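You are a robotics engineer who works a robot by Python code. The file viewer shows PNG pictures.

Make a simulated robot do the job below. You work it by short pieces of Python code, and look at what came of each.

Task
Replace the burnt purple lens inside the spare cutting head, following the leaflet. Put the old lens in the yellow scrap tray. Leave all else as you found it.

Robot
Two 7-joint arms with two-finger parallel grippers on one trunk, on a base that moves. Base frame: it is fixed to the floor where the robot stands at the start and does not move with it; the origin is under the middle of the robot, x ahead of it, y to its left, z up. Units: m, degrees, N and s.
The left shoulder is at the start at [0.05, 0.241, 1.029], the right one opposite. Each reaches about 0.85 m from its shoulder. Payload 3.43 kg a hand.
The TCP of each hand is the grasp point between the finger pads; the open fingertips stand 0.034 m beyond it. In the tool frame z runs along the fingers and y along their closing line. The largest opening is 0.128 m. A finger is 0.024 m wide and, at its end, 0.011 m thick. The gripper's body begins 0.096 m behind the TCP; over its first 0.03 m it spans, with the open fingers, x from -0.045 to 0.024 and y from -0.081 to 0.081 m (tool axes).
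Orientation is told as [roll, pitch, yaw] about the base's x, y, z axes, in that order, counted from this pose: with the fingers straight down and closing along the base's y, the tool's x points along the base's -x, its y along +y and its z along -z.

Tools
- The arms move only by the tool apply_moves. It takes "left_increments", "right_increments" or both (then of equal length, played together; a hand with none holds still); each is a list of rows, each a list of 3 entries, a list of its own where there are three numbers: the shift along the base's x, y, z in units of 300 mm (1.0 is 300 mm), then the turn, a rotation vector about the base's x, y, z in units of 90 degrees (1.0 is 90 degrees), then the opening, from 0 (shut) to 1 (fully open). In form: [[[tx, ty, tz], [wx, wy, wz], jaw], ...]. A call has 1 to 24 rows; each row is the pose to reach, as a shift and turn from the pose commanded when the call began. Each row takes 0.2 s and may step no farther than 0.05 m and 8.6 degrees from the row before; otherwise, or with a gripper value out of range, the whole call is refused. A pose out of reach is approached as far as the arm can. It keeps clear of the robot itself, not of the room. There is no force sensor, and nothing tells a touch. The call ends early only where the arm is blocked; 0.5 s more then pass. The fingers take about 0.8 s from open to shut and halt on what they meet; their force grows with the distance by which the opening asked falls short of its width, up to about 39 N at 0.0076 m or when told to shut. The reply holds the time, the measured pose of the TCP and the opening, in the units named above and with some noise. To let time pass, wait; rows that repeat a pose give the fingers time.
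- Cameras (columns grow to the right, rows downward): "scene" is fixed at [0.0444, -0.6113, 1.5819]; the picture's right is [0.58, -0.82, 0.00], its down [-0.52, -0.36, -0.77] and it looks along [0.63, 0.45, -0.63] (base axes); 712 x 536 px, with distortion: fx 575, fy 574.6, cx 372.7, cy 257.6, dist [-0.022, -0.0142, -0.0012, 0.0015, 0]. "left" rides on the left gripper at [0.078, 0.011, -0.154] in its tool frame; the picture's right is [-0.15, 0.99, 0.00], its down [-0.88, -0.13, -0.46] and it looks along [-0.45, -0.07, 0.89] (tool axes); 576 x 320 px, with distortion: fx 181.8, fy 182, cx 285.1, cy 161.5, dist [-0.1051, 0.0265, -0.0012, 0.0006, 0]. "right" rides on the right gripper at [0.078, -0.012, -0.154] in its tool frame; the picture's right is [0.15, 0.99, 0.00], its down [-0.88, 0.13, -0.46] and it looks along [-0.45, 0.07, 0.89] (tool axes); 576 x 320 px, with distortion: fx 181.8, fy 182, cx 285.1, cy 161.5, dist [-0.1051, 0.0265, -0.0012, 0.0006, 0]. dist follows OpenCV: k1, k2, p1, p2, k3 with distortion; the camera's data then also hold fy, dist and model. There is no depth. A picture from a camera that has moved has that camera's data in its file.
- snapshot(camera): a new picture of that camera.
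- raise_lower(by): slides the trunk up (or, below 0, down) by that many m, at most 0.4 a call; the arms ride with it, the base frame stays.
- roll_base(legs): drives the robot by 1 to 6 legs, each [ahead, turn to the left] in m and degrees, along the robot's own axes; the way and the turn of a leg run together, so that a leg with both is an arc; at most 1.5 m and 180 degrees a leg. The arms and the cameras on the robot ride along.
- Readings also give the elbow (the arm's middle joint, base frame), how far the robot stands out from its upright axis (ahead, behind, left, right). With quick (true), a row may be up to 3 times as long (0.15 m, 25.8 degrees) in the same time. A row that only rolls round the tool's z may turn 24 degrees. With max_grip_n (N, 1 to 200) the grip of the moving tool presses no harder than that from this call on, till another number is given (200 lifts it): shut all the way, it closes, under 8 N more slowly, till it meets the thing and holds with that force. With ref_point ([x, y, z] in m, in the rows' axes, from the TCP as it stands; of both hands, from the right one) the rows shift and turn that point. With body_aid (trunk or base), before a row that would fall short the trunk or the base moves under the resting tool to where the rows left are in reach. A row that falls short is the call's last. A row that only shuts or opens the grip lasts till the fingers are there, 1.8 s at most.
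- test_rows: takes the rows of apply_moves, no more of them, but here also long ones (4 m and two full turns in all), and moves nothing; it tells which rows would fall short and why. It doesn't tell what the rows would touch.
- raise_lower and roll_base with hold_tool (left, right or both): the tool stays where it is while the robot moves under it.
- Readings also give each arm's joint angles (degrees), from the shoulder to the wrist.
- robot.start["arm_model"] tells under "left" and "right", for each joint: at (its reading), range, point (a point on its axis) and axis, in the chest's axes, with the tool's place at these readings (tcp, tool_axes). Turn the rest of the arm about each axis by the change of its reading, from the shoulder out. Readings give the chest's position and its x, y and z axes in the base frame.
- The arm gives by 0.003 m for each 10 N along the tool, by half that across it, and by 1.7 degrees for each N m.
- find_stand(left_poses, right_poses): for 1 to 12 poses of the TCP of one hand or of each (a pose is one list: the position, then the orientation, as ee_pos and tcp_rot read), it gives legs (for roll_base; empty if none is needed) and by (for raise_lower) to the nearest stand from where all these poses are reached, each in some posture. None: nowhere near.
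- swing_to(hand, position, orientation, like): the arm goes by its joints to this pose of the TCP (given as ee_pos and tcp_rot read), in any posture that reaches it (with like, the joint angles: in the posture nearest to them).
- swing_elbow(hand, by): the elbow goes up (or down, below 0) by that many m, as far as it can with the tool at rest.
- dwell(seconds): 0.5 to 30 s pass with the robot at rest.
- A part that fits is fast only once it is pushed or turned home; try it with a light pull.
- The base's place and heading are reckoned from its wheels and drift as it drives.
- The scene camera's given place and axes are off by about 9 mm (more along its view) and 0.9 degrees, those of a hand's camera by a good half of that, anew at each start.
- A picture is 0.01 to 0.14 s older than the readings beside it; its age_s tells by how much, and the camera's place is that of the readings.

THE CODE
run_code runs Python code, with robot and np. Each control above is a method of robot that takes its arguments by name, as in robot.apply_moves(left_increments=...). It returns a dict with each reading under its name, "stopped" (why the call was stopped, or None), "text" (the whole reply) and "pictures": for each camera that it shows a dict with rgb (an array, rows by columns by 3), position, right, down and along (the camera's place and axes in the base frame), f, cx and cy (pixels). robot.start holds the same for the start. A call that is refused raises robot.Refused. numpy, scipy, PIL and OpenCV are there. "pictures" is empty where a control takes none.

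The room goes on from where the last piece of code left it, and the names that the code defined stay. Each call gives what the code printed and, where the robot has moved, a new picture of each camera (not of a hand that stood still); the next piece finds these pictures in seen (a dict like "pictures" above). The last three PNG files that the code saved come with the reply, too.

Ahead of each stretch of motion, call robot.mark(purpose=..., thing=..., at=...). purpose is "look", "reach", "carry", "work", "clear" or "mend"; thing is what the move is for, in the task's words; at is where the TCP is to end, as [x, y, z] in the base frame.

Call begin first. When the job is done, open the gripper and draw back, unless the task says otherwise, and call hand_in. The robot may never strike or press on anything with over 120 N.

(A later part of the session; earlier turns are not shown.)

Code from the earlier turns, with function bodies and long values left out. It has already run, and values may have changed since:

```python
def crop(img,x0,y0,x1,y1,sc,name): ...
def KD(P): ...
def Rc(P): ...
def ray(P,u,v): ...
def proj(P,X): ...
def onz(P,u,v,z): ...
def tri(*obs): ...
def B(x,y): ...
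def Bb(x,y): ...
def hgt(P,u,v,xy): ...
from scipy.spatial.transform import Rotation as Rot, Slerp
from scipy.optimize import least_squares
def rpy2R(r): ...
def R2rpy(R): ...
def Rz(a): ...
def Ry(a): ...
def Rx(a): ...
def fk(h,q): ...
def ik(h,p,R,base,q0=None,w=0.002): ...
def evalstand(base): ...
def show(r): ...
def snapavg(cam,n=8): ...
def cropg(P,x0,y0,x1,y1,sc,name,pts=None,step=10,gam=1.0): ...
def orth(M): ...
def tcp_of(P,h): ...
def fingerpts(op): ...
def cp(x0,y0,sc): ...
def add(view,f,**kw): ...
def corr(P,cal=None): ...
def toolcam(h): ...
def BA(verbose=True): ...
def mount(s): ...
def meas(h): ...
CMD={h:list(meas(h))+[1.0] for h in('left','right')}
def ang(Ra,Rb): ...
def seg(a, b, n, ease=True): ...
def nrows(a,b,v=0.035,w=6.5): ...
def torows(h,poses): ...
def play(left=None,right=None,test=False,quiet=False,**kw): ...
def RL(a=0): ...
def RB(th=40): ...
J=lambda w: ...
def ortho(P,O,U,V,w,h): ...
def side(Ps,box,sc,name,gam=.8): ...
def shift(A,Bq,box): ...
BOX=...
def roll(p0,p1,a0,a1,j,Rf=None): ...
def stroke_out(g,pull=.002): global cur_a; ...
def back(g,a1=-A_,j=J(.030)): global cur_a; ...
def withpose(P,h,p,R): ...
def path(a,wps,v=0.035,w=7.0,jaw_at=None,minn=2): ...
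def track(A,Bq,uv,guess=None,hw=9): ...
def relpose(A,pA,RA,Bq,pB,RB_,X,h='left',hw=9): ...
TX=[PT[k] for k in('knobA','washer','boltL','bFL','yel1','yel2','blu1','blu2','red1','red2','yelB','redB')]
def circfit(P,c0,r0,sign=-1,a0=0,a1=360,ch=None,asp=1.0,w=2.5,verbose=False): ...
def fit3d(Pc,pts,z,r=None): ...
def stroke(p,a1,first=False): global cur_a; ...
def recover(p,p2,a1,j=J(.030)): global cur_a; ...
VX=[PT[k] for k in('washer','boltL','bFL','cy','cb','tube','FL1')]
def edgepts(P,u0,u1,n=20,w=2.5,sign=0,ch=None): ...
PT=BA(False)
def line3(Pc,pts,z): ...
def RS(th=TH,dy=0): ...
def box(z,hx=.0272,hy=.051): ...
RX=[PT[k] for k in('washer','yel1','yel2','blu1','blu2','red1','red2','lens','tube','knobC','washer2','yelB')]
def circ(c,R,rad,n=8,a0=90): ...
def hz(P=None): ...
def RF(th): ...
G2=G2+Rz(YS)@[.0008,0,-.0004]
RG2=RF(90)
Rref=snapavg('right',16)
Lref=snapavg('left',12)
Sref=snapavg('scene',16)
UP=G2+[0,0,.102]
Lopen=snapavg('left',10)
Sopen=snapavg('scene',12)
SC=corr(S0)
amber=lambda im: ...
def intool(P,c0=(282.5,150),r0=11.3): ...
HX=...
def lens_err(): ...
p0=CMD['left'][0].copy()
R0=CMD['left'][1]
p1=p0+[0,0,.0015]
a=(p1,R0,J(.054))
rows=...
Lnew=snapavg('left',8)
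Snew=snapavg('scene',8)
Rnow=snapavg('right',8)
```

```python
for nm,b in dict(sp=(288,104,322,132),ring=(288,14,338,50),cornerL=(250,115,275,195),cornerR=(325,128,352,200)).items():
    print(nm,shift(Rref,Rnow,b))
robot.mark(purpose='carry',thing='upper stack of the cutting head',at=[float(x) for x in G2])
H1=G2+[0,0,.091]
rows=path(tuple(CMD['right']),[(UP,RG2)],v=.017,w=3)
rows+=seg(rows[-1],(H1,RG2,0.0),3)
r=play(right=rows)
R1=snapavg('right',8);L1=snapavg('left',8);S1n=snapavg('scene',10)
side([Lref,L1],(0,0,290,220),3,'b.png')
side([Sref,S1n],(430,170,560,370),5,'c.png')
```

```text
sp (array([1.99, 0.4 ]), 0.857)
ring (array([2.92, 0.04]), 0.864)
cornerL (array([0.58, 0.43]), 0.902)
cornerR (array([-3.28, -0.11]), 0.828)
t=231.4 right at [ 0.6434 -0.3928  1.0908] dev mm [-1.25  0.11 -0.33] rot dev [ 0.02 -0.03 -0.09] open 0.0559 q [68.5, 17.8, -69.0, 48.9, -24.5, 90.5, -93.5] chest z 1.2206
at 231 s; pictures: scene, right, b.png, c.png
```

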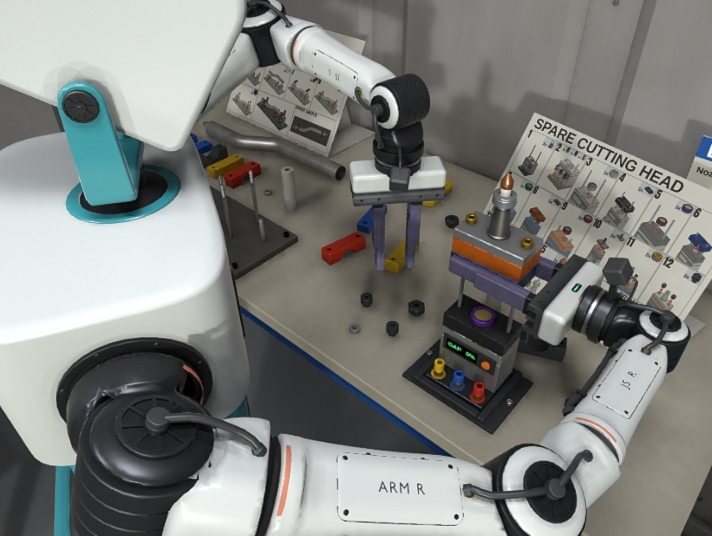

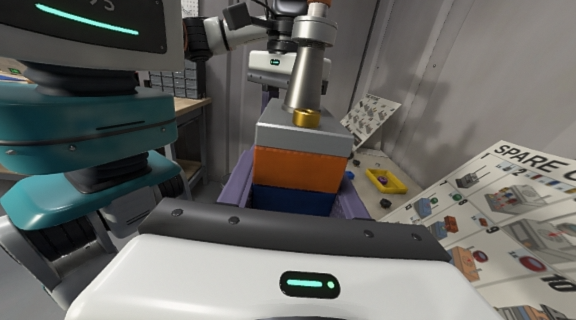

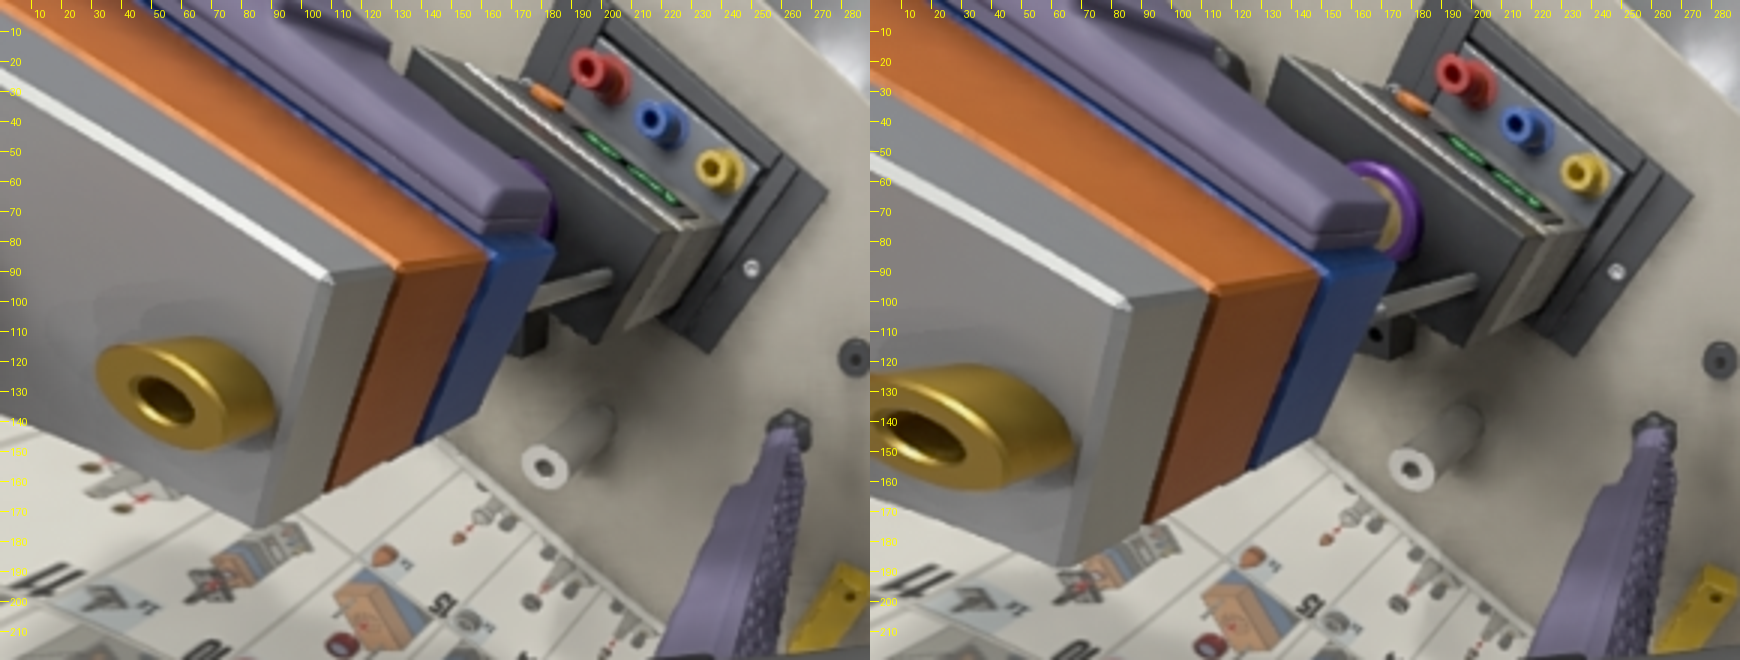

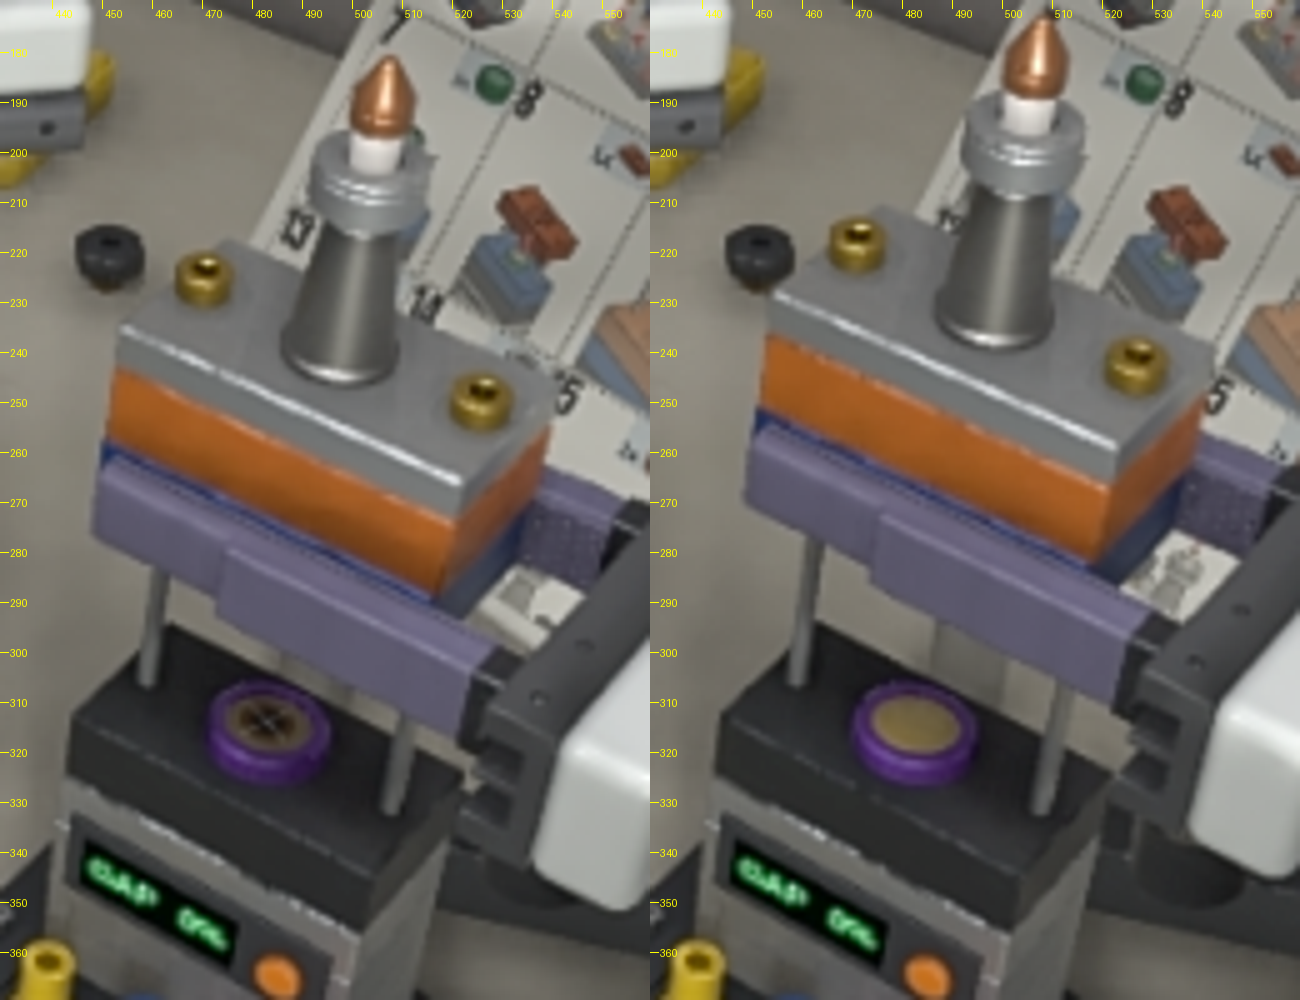

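```python
print(len(HX),len(TX),len(VX),len(RX));print(np.round(RX,3))
print(relpose(Rref,G2+[0,0,.08],RG2,R1,H1,RG2,RX,'right'))
pW=np.array([0.64,-0.25,1.05])
print(relpose(Lopen,pW,RL(-42),Lnew,pW,RL(-42),HX,'left'))
print(relpose(Lref,pW,RL(-42),Lopen,pW,RL(-42),HX,'left'))
print({k:np.round(v,4) for k,v in PT.items()})
```

```text
12 12 7 12
[[ 0.611 -0.191  0.865]
 [ 0.791 -0.153  0.883]
 [ 0.863 -0.147  0.883]
 [ 0.865 -0.03   0.877]
 [ 0.938 -0.017  0.876]
 [ 0.739 -0.033  0.886]
 [ 0.808 -0.052  0.886]
 [ 0.657 -0.082  0.873]
 [ 0.782 -0.37   0.933]
 [ 1.011  0.086  0.876]
 [ 1.101  0.09   0.881]
 [ 0.783 -0.168  0.86 ]]
(array([  4.93, -12.63, -19.92]), array([ 4.3 ,  2.59, -0.64]), 10, 4.76)
(array([-2.71,  1.88,  1.34]), array([-0.08,  0.23, -0.09]), 8, 0.1)
(array([-0.81, -0.27,  0.79]), array([ 0.17, -0.05,  0.22]), 5, 0.6)
{'FL1': array([ 0.6201, -0.3533,  0.9866]), 'FL2': array([ 0.6209, -0.3532,  1.0127]), 'FL3': array([ 0.6212, -0.3526,  1.0385]), 'FR1': array([ 0.611 , -0.4536,  0.9866]), 'FR2': array([ 0.6113, -0.454 ,  1.0131]), 'FR3': array([ 0.6117, -0.4538,  1.0389]), 'KL': array([ 0.6466, -0.3642,  1.082 ]), 'KR': array([ 0.6381, -0.4474,  1.0821]), 'bBR': array([ 0.679 , -0.4936,  0.8617]), 'bFL': array([ 0.573 , -0.3141,  0.8628]), 'bFR': array([ 0.5564, -0.4814,  0.8613]), 'blu1': array([ 0.8653, -0.0297,  0.8774]), 'blu2': array([ 0.9379, -0.017 ,  0.8759]), 'boltL': array([ 0.6329, -0.3288,  0.8702]), 'boltR': array([ 0.6183, -0.479 ,  0.8686]), 'btn': array([ 0.6073, -0.4347,  0.9341]), 'cb': array([ 0.5932, -0.4009,  0.9061]), 'cr': array([ 0.5899, -0.4366,  0.9056]), 'cy': array([ 0.5965, -0.3655,  0.9061]), 'knobA': array([ 0.7082, -0.2565,  0.8803]), 'knobB': array([ 0.6621, -0.5647,  0.8798]), 'knobC': array([1.0107, 0.0859, 0.8757]),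 'lens': array([ 0.6571, -0.0816,  0.8731]), 'red1': array([ 0.7387, -0.0331,  0.8861]), 'red2': array([ 0.8083, -0.0523,  0.8856]), 'redB': array([ 0.726 , -0.0446,  0.8591]), 'sad1': array([ 0.7402, -0.4331,  0.8902]), 'sad2': array([ 0.7624, -0.5016,  0.8888]), 'tBR': array([ 0.665 , -0.4595,  1.0493]), 'tFL': array([ 0.6211, -0.352 ,  1.0507]), 'tFR': array([ 0.61  , -0.454 ,  1.0526]), 'tip': array([ 0.6419, -0.4057,  1.1429]), 'tube': array([ 0.7815, -0.3696,  0.9331]), 'washer': array([ 0.6112, -0.1907,  0.8654]), 'washer2': array([1.1008, 0.0896, 0.8812]), 'yel1': array([ 0.7911, -0.1526,  0.8834]), 'yel2': array([ 0.8627, -0.1474,  0.8828]), 'yelB': array([ 0.7831, -0.1684,  0.8596])}
at 231 s; pictures: none, as the robot has not moved
```

```python
def camfit(A,pA,RA,Bq,X,h='left',hw=8):
    """corrected cams for A and B (B refined on static points)"""
    Ac=corr(withpose(A,h,pA,RA));XX=[];U=[]
    for x in X:
        u0=proj(Ac,x)[0]
        u=track(A,Bq,u0,u0,hw)
        if u is not None: XX.append(x);U.append(u)
    def mk(z): return corr(withpose(Bq,h,pA+z[:3],Rot.from_rotvec(z[3:]).as_matrix()@RA))
    def f(z): return np.r_[(proj(mk(z),XX)-U).ravel(),z[3:]*10,z[:3]*20]
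    s=least_squares(f,np.zeros(6),loss='soft_l1',f_scale=.15,x_scale=1e-3)
    print('camfit',np.round(s.x[:3]*1000,2),np.round(np.degrees(s.x[3:]),2),len(XX),np.round(s.fun[:-6],2))
    return Ac,mk(s.x)
Ac=corr(withpose(Lref,'left',pW,RL(-42)))
stat=[PT[k] for k in ('cb','cr','cy','boltL','bFL','washer','tube','btn')]
stat+=[onz(Ac,283,119,.88),onz(Ac,233,117,.8617),onz(Ac,276,199,.883)]
# far features (floor, base) pin the rotation
stat+=[onz(Ac,u,v,0.05) for u,v in [(348,72),(352,50),(345,8),(412,60),(432,155)]]
cropg(Lref,0,0,576,320,3,'a.png',proj(Ac,stat),step=20)
Ac,Bc=camfit(Lref,pW,RL(-42),L1,stat)
```

```text
camfit [-3.59  1.74  1.23] [-0.07 -0.    0.05] 14 [ 0.05 -0.03  0.04 -0.03 -0.09  0.09  0.01 -0.07  0.07  0.07  0.09  0.14
 -0.03 -0.02 -0.11 -0.   -0.04 -0.1   0.01 -0.14 -0.15  0.12  0.04 -0.05
 -0.09  0.2   0.42 -0.27]
at 231 s; pictures: a.png
```

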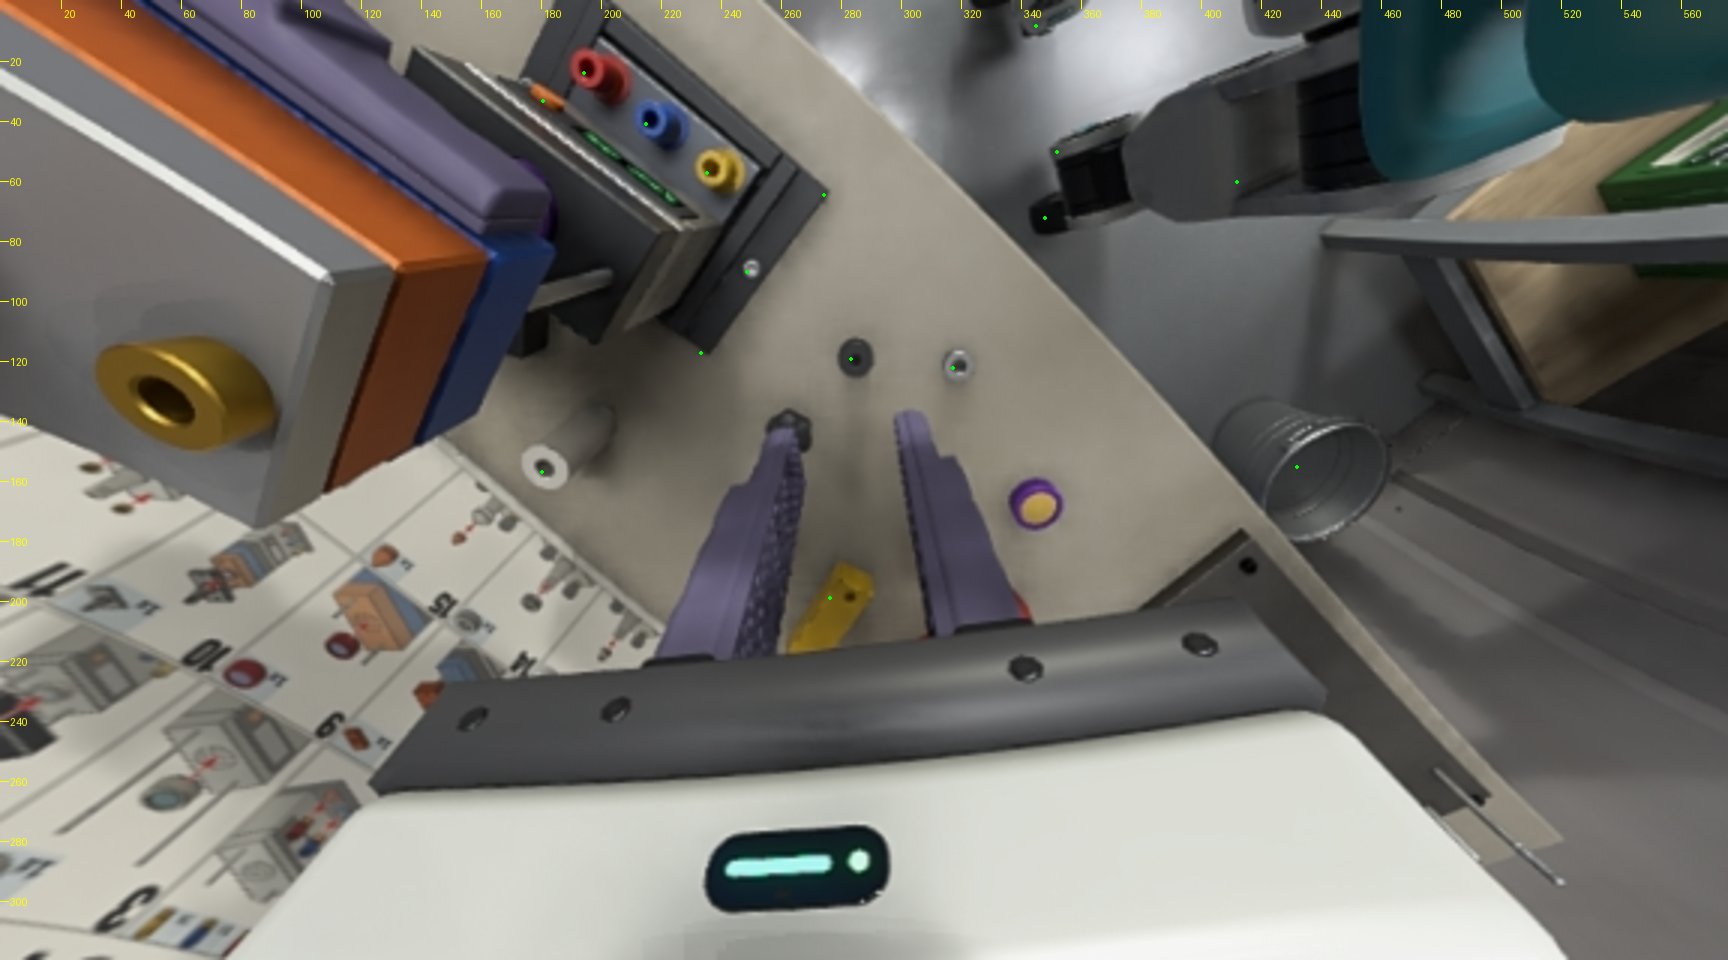

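```python
def stackfit(Lb,Sb,dz0,Lr=None,Sr=None,zr=.080,show=True):
    Lr=Lr or Lref;Sr=Sr or Sref
    Ac,Bc=camfit(Lr,pW,RL(-42),Lb,stat)
    obs=[]
    for X in FL_:
        X=X+[0,0,zr-.08]
        u=track(Lr,Lb,proj(Ac,X)[0],proj(Bc,X+[0,0,dz0])[0],10)
        if u is not None: obs.append(('L',X,u))
    for X in FS_:
        X=X+[0,0,zr-.08]
        u=track(Sr,Sb,proj(SC,X)[0],proj(SC,X+[0,0,dz0])[0],5)
        if u is not None: obs.append(('S',X,u))
    c=np.array([0.642,-0.406,0.986+zr])
    def f(z):
        Rm=Rot.from_rotvec(z[3:]).as_matrix();o=[]
        for k,X,u in obs:
            Y=c+Rm@(X-c)+z[:3]
            o+=list((proj(Bc if k=='L' else SC,Y)[0]-u)*(0.5 if k=='L' else 1))
        return np.r_[o,z[3:]*15]
    s=least_squares(f,np.r_[0,0,dz0,0,0,0],loss='soft_l1',f_scale=.1,x_scale=1e-3)
    print('stack offset mm',np.round(s.x[:3]*1000,2),'rot',np.round(np.degrees(s.x[3:]),2),[k for k,_,_ in obs]);print(np.round(s.fun[:-3],2))
    return s.x
Ac=corr(withpose(Lref,'left',pW,RL(-42)))
FL_=[onz(Ac,109,92,1.130),onz(Ac,131,89,1.118),onz(Ac,161,85,1.092),onz(Ac,161,72,1.088)]
FS_=[onz(SC,470.5,225,1.136),onz(SC,525.5,249,1.136),onz(SC,521,267,1.130),onz(SC,506,192,1.205),onz(SC,502,208,1.19),onz(SC,516,287,1.092),onz(SC,474,281,1.088),onz(SC,497,242,1.131),onz(SC,455,239,1.126)]
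print(np.round(FL_,4));print(np.round(FS_,4))
z=stackfit(L1,S1n,.011)
```

```text
[[ 0.6188 -0.3537  1.13  ]
 [ 0.6184 -0.3532  1.118 ]
 [ 0.6191 -0.3538  1.092 ]
 [ 0.6132 -0.3584  1.088 ]]
[[ 0.6464 -0.3649  1.136 ]
 [ 0.6401 -0.4471  1.136 ]
 [ 0.6104 -0.455   1.13  ]
 [ 0.6443 -0.4067  1.205 ]
 [ 0.6305 -0.4101  1.19  ]
 [ 0.615  -0.4529  1.092 ]
 [ 0.5984 -0.4011  1.088 ]
 [ 0.6389 -0.4084  1.131 ]
 [ 0.6187 -0.3573  1.126 ]]
camfit [-3.59  1.74  1.23] [-0.07 -0.    0.05] 14 [ 0.05 -0.03  0.04 -0.03 -0.09  0.09  0.01 -0.07  0.07  0.07  0.09  0.14
 -0.03 -0.02 -0.11 -0.   -0.04 -0.1   0.01 -0.14 -0.15  0.12  0.04 -0.05
 -0.09  0.2   0.42 -0.27]
stack offset mm [ 0.26  0.63 10.72] rot [-0.22  0.02  0.29] ['L', 'L', 'L', 'L', 'S', 'S', 'S', 'S', 'S', 'S']
[-0.1   0.08 -0.2   0.04 -0.03  0.    0.08  0.05 -0.37  0.27 -0.18  0.03
  0.04 -0.03 -0.06 -0.02  0.09  0.29 -0.09  0.24]
at 231 s; pictures: none, as the robot has not moved
```

```python
robot.mark(purpose='carry',thing='upper stack of the cutting head',at=[float(x) for x in G2])
dxy=np.array([-.0002,-.0004,0])
H2=G2+dxy+[0,0,.082]
r=play(right=seg(tuple(CMD['right']),(H2,RG2,0.0),4))
R2=snapavg('right',8);L2=snapavg('left',8);S2n=snapavg('scene',10)
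z=stackfit(L2,S2n,.002)
side([Lref,L2],(0,0,290,220),3,'b.png')
side([Rref,R2],(230,0,380,230),4,'a.png')
```

```text
t=232.5 right at [ 0.6439 -0.3922  1.0826] dev mm [-0.55  1.15  0.5 ] rot dev [ 0.05  0.09 -0.11] open 0.0559 q [67.9, 17.3, -69.1, 47.8, -24.9, 91.1, -94.5] chest z 1.2206
camfit [-3.71  1.69  1.28] [-0.05 -0.01  0.08] 14 [ 0.05 -0.04  0.05 -0.03 -0.04  0.11 -0.01 -0.05  0.07  0.04  0.09  0.14
 -0.06 -0.04 -0.12 -0.02 -0.06 -0.04  0.   -0.1  -0.14  0.16  0.09 -0.03
 -0.13  0.03  0.35 -0.2 ]
stack offset mm [-0.25  1.12  2.54] rot [-0.07  0.1   0.57] ['L', 'L', 'L', 'L', 'S', 'S', 'S', 'S', 'S', 'S', 'S']
[-0.55  0.2  -0.37  0.1   0.01  0.04 -0.11  0.02 -0.52  0.15  0.01  0.04
  0.21 -0.05 -0.16  0.02 -0.1   0.24 -0.18  0.1  -0.51  0.2 ]
at 233 s; pictures: scene, right, b.png, a.png
```

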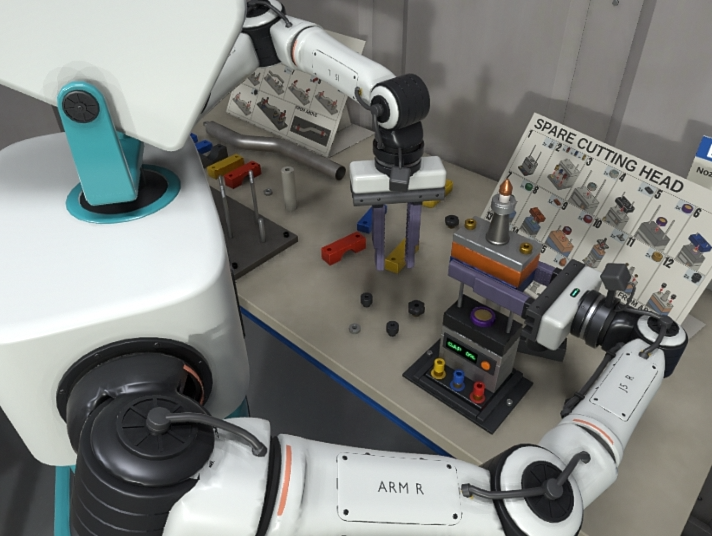

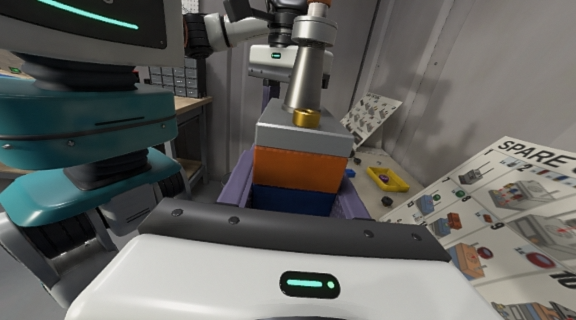

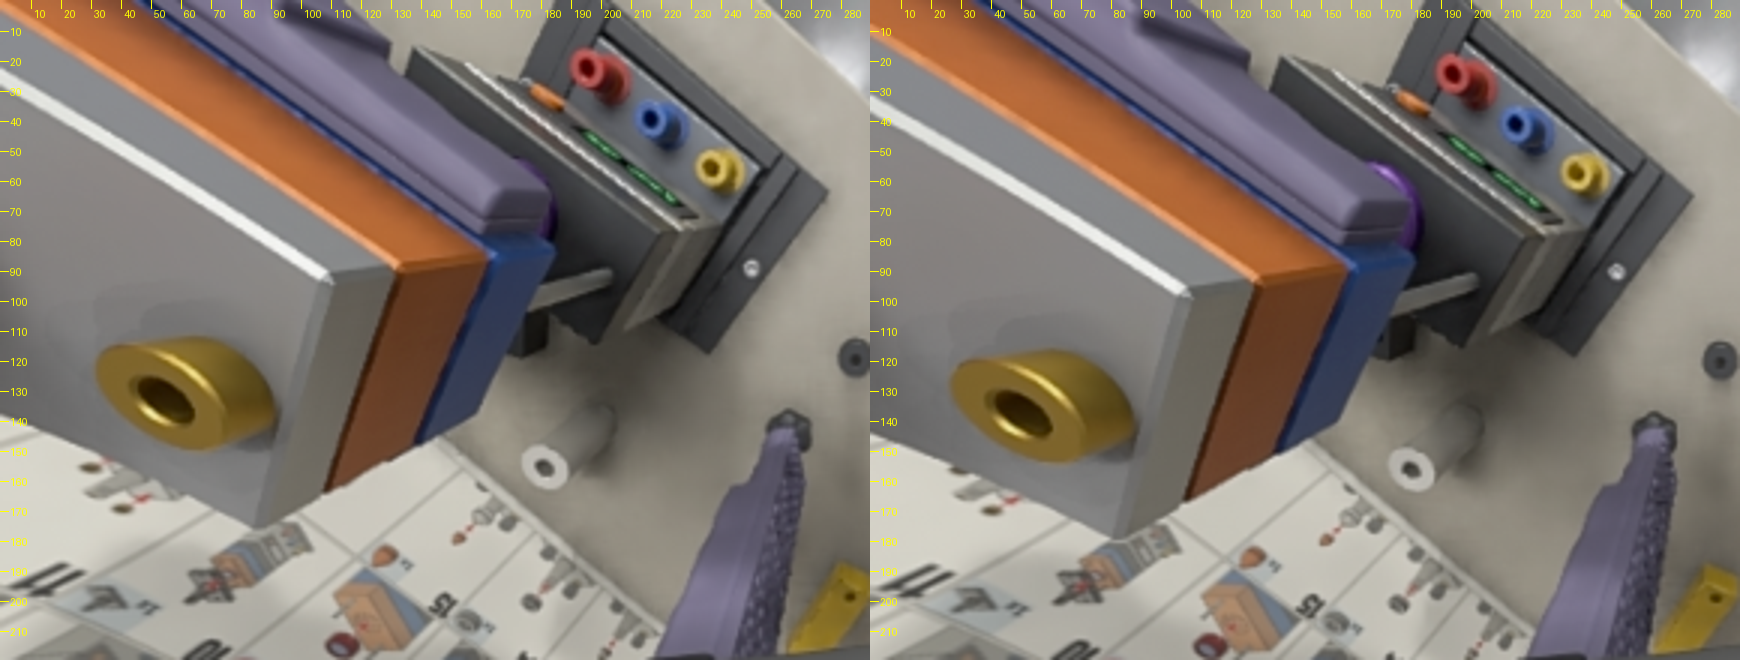

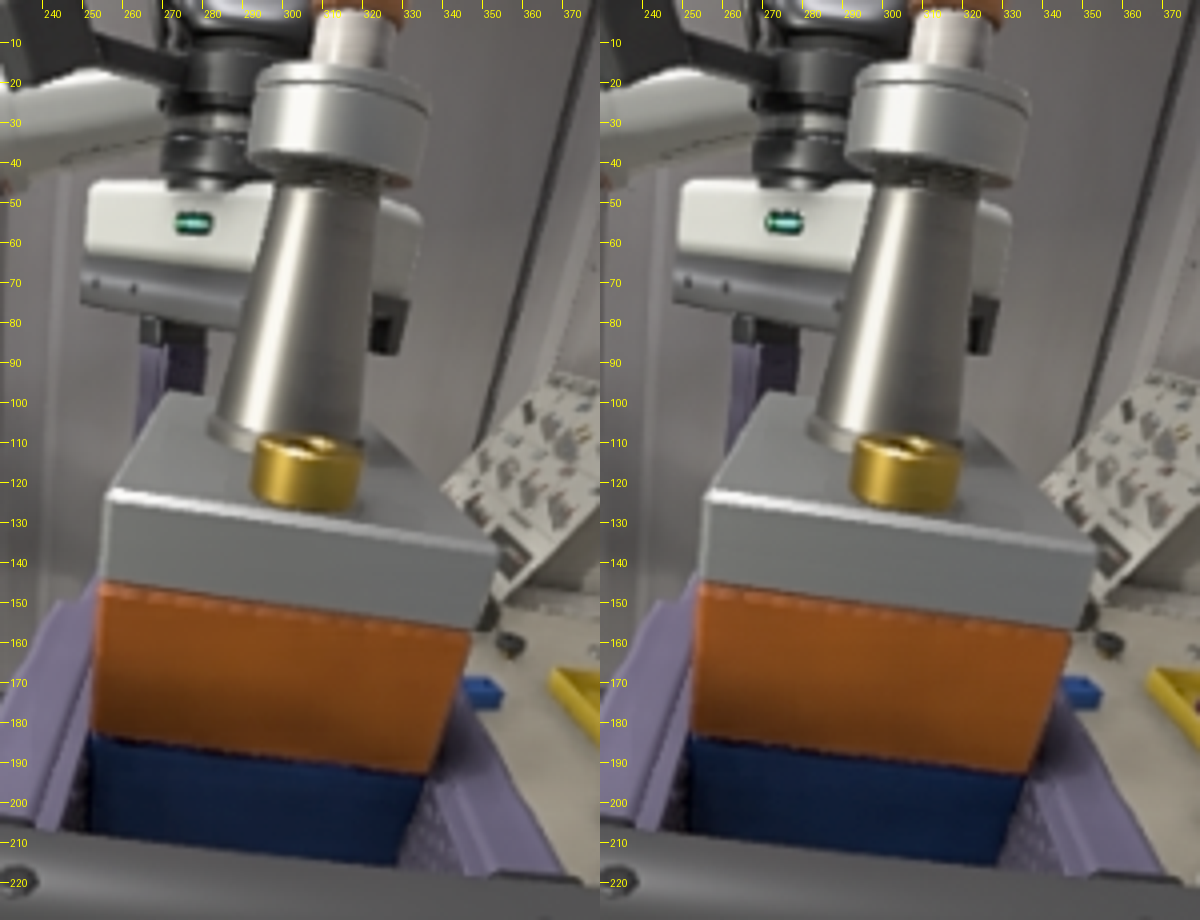

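```python
def headchk(A,B): return {k:shift(A,B,BOX[k])[0].tolist() for k in ('disp','btn','cy','cr','nest')}
print(headchk(Snew,S2n))
dxy=np.array([0,-.0006,0])
H3=G2+dxy+[0,0,.076]
r=play(right=seg(tuple(CMD['right']),(H3,RG2,0.0),2))
R3=snapavg('right',6);L3=snapavg('left',8);S3n=snapavg('scene',10)
z=stackfit(L3,S3n,-.004)
print(headchk(Snew,S3n))
side([Rref,R3],(230,0,380,230),4,'a.png')
```

```text
{'disp': [-0.03, 0.02], 'btn': [-0.02, -0.03], 'cy': [0.03, 0.02], 'cr': [0.07, 0.0], 'nest': [-0.01, -0.02]}
t=233.3 right at [ 0.6433 -0.3922  1.0769] dev mm [-1.28  1.29  0.83] rot dev [-0.05  0.08 -0.13] open 0.0559 q [67.5, 17.2, -69.2, 47.3, -25.1, 91.2, -95.1] chest z 1.2206
camfit [-3.48  1.76  1.23] [-0.06 -0.    0.06] 14 [ 0.02 -0.07  0.03 -0.02 -0.08  0.11 -0.    0.02  0.08  0.07  0.09  0.07
 -0.07 -0.04 -0.12 -0.04  0.04 -0.07 -0.   -0.18 -0.13  0.15  0.08 -0.07
 -0.13  0.25  0.4  -0.27]
stack offset mm [-0.09  1.07 -3.27] rot [0.01 0.07 0.58] ['L', 'L', 'L', 'L', 'S', 'S', 'S', 'S', 'S', 'S', 'S', 'S']
[-0.49  0.1  -0.24  0.11  0.07 -0.03 -0.12  0.03 -0.48  0.12 -0.31 -0.04
 -0.   -0.02 -0.09  0.17  0.03 -0.05 -0.02  0.02  0.18  0.17 -0.22  0.15]
{'disp': [-0.0, 0.02], 'btn': [-0.03, -0.01], 'cy': [-0.02, 0.02], 'cr': [0.0, 0.02], 'nest': [-0.01, -0.02]}
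at 233 s; pictures: scene, right, a.png
```

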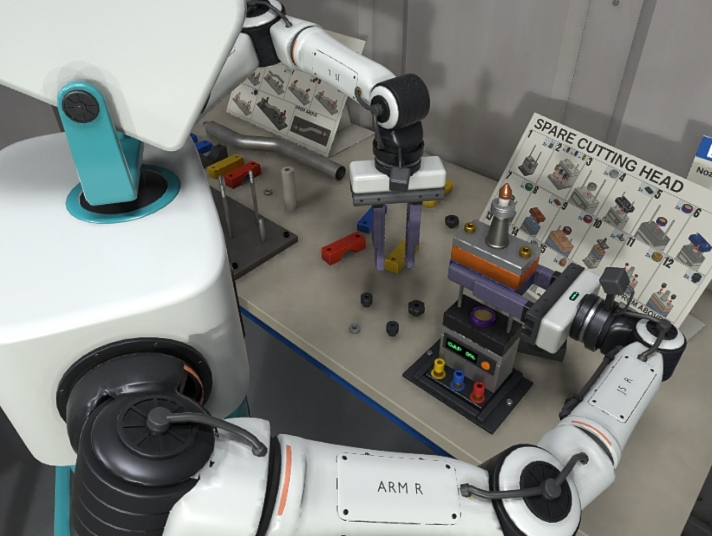

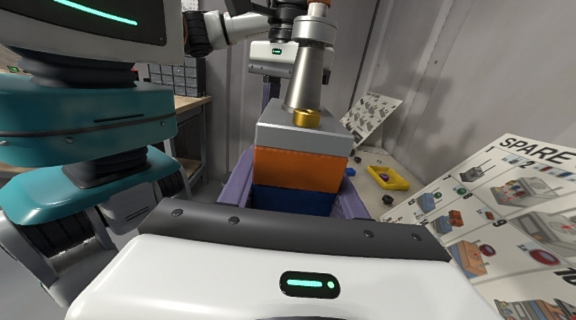

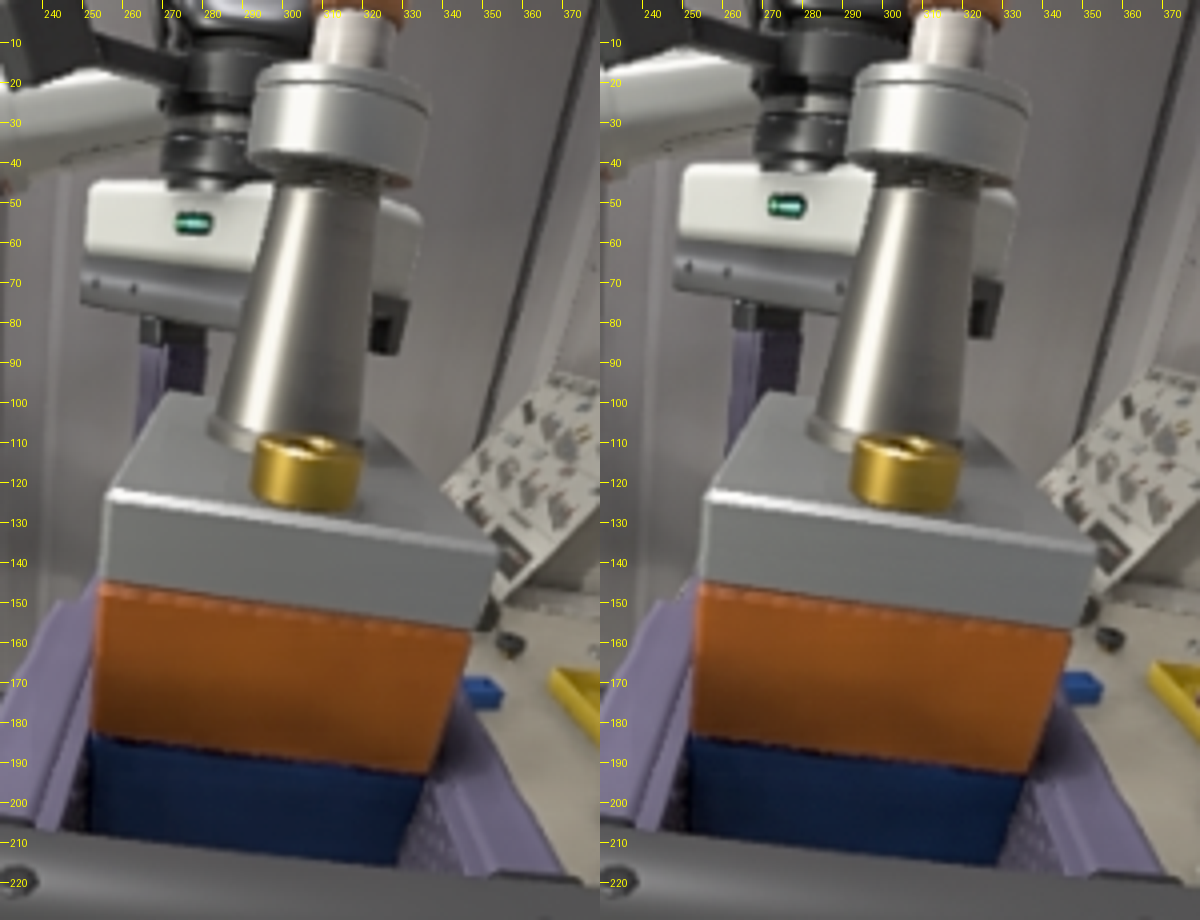

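```python
dxy=np.array([0,-.0009,0])
H4=G2+dxy+[0,0,.052]
r=play(right=seg(tuple(CMD['right']),(H4,RG2,0.0),6))
R4=snapavg('right',6);L4=snapavg('left',6);S4n=snapavg('scene',8)
print(headchk(Snew,S4n))
side([Rref,R4],(230,0,380,230),4,'a.png')
side([L4],(0,0,290,220),4,'b.png')
```

```text
t=234.8 right at [ 0.6443 -0.393   1.0521] dev mm [-0.3   0.83 -0.03] rot dev [ 0.03  0.01 -0.09] open 0.0559 q [65.8, 15.5, -69.5, 43.5, -26.1, 92.9, -98.1] chest z 1.2206
{'disp': [-0.02, -0.0], 'btn': [-0.01, -0.0], 'cy': [-0.0, -0.01], 'cr': [0.01, 0.01], 'nest': [-0.01, -0.02]}
at 235 s; pictures: scene, right, a.png, b.png
```

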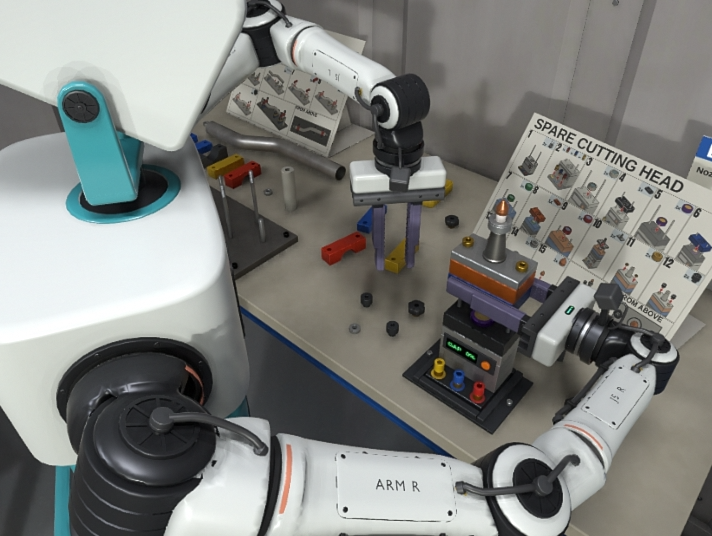

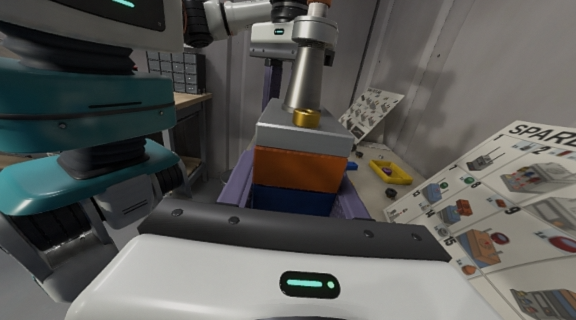

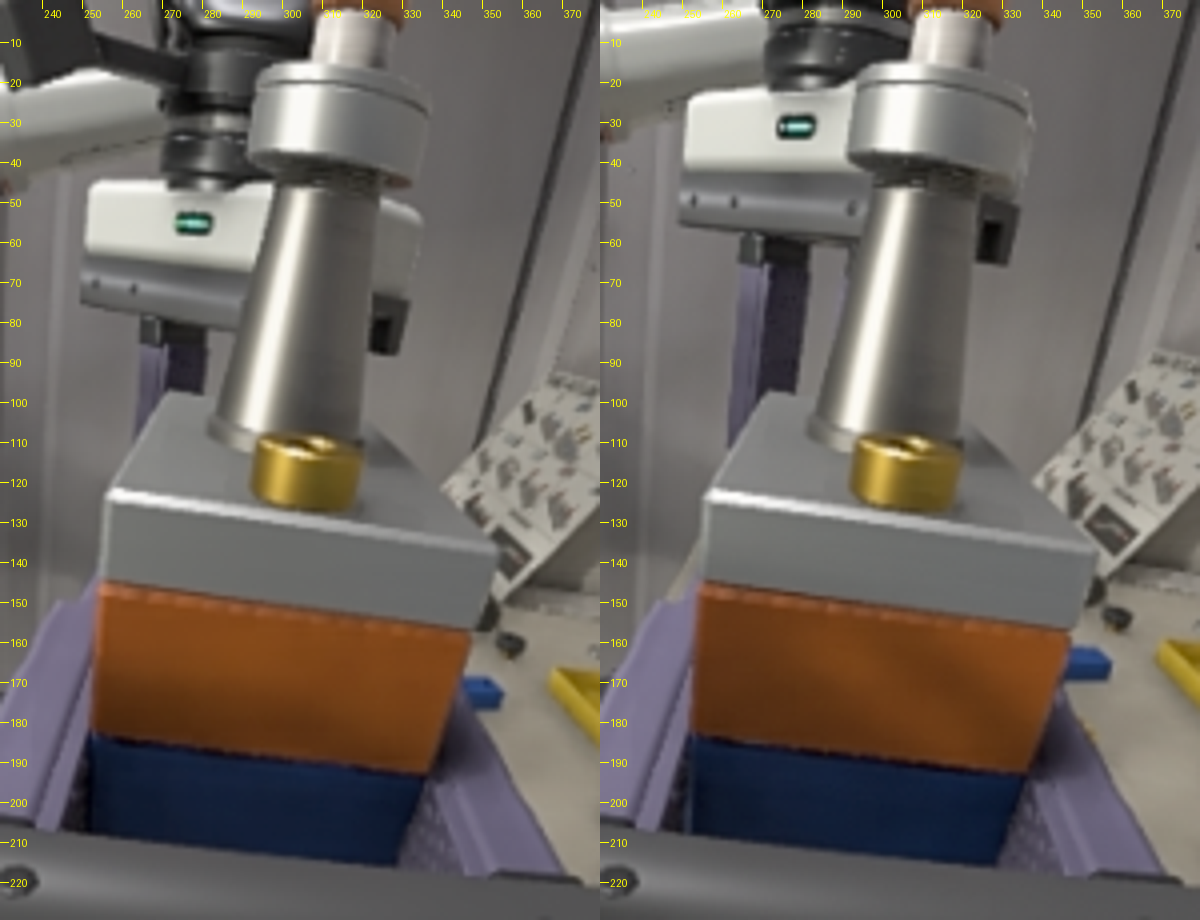

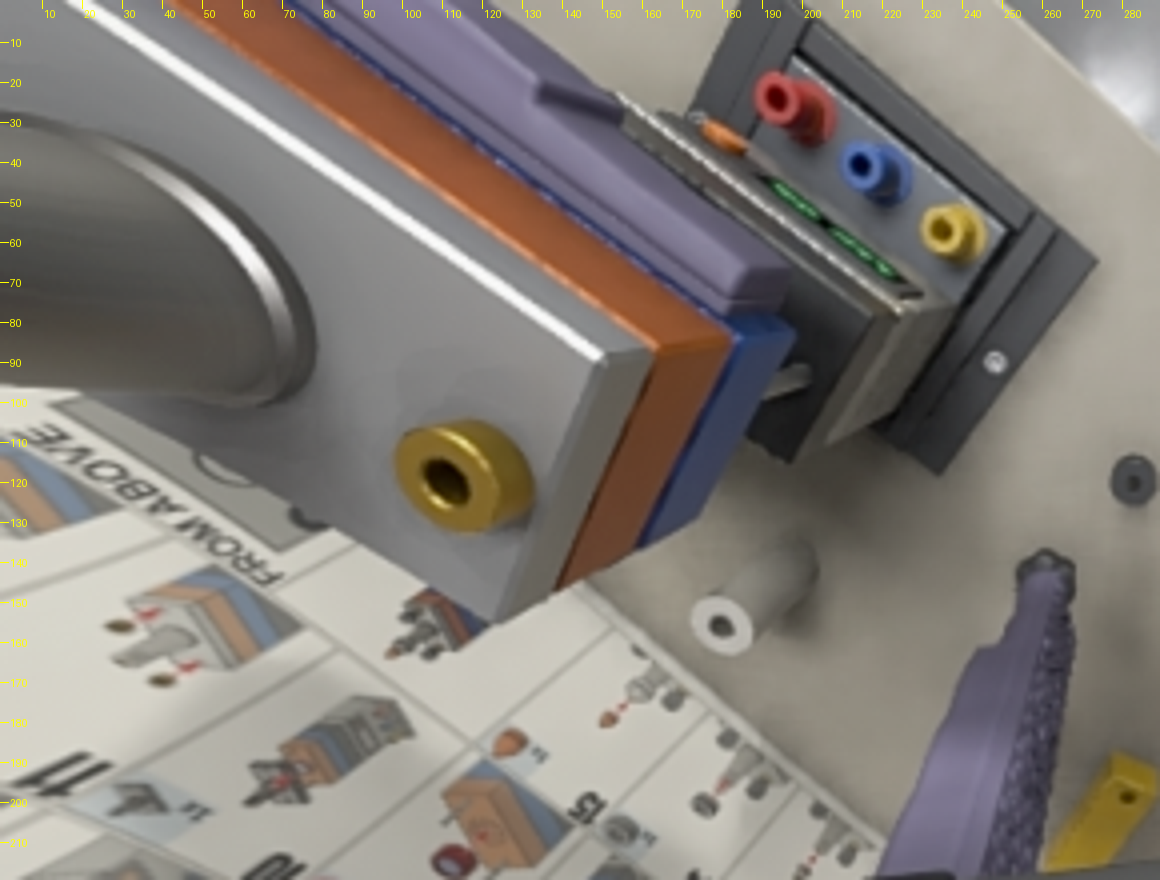

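```python
H5=G2+dxy+[0,0,.018]
r=play(right=seg(tuple(CMD['right']),(H5,RG2,0.0),9))
R5=snapavg('right',6);L5=snapavg('left',6);S5n=snapavg('scene',8)
print(headchk(Snew,S5n))
side([Rref,R5],(230,0,380,230),4,'a.png')
side([L5],(0,0,290,220),4,'b.png')
side([S5n],(430,200,560,370),6,'c.png')
```

```text
t=237.1 right at [ 0.6437 -0.3923  1.0195] dev mm [-0.9   1.56  1.37] rot dev [ 0.06  0.02 -0.09] open 0.0559 q [64.0, 12.2, -70.0, 36.2, -27.5, 96.0, -102.8] chest z 1.2206
{'disp': [-0.02, 0.0], 'btn': [-0.03, -0.03], 'cy': [-0.01, -0.02], 'cr': [0.01, 0.03], 'nest': [-0.13, -0.79]}
at 237 s; pictures: scene, right, a.png, b.png, c.png
```

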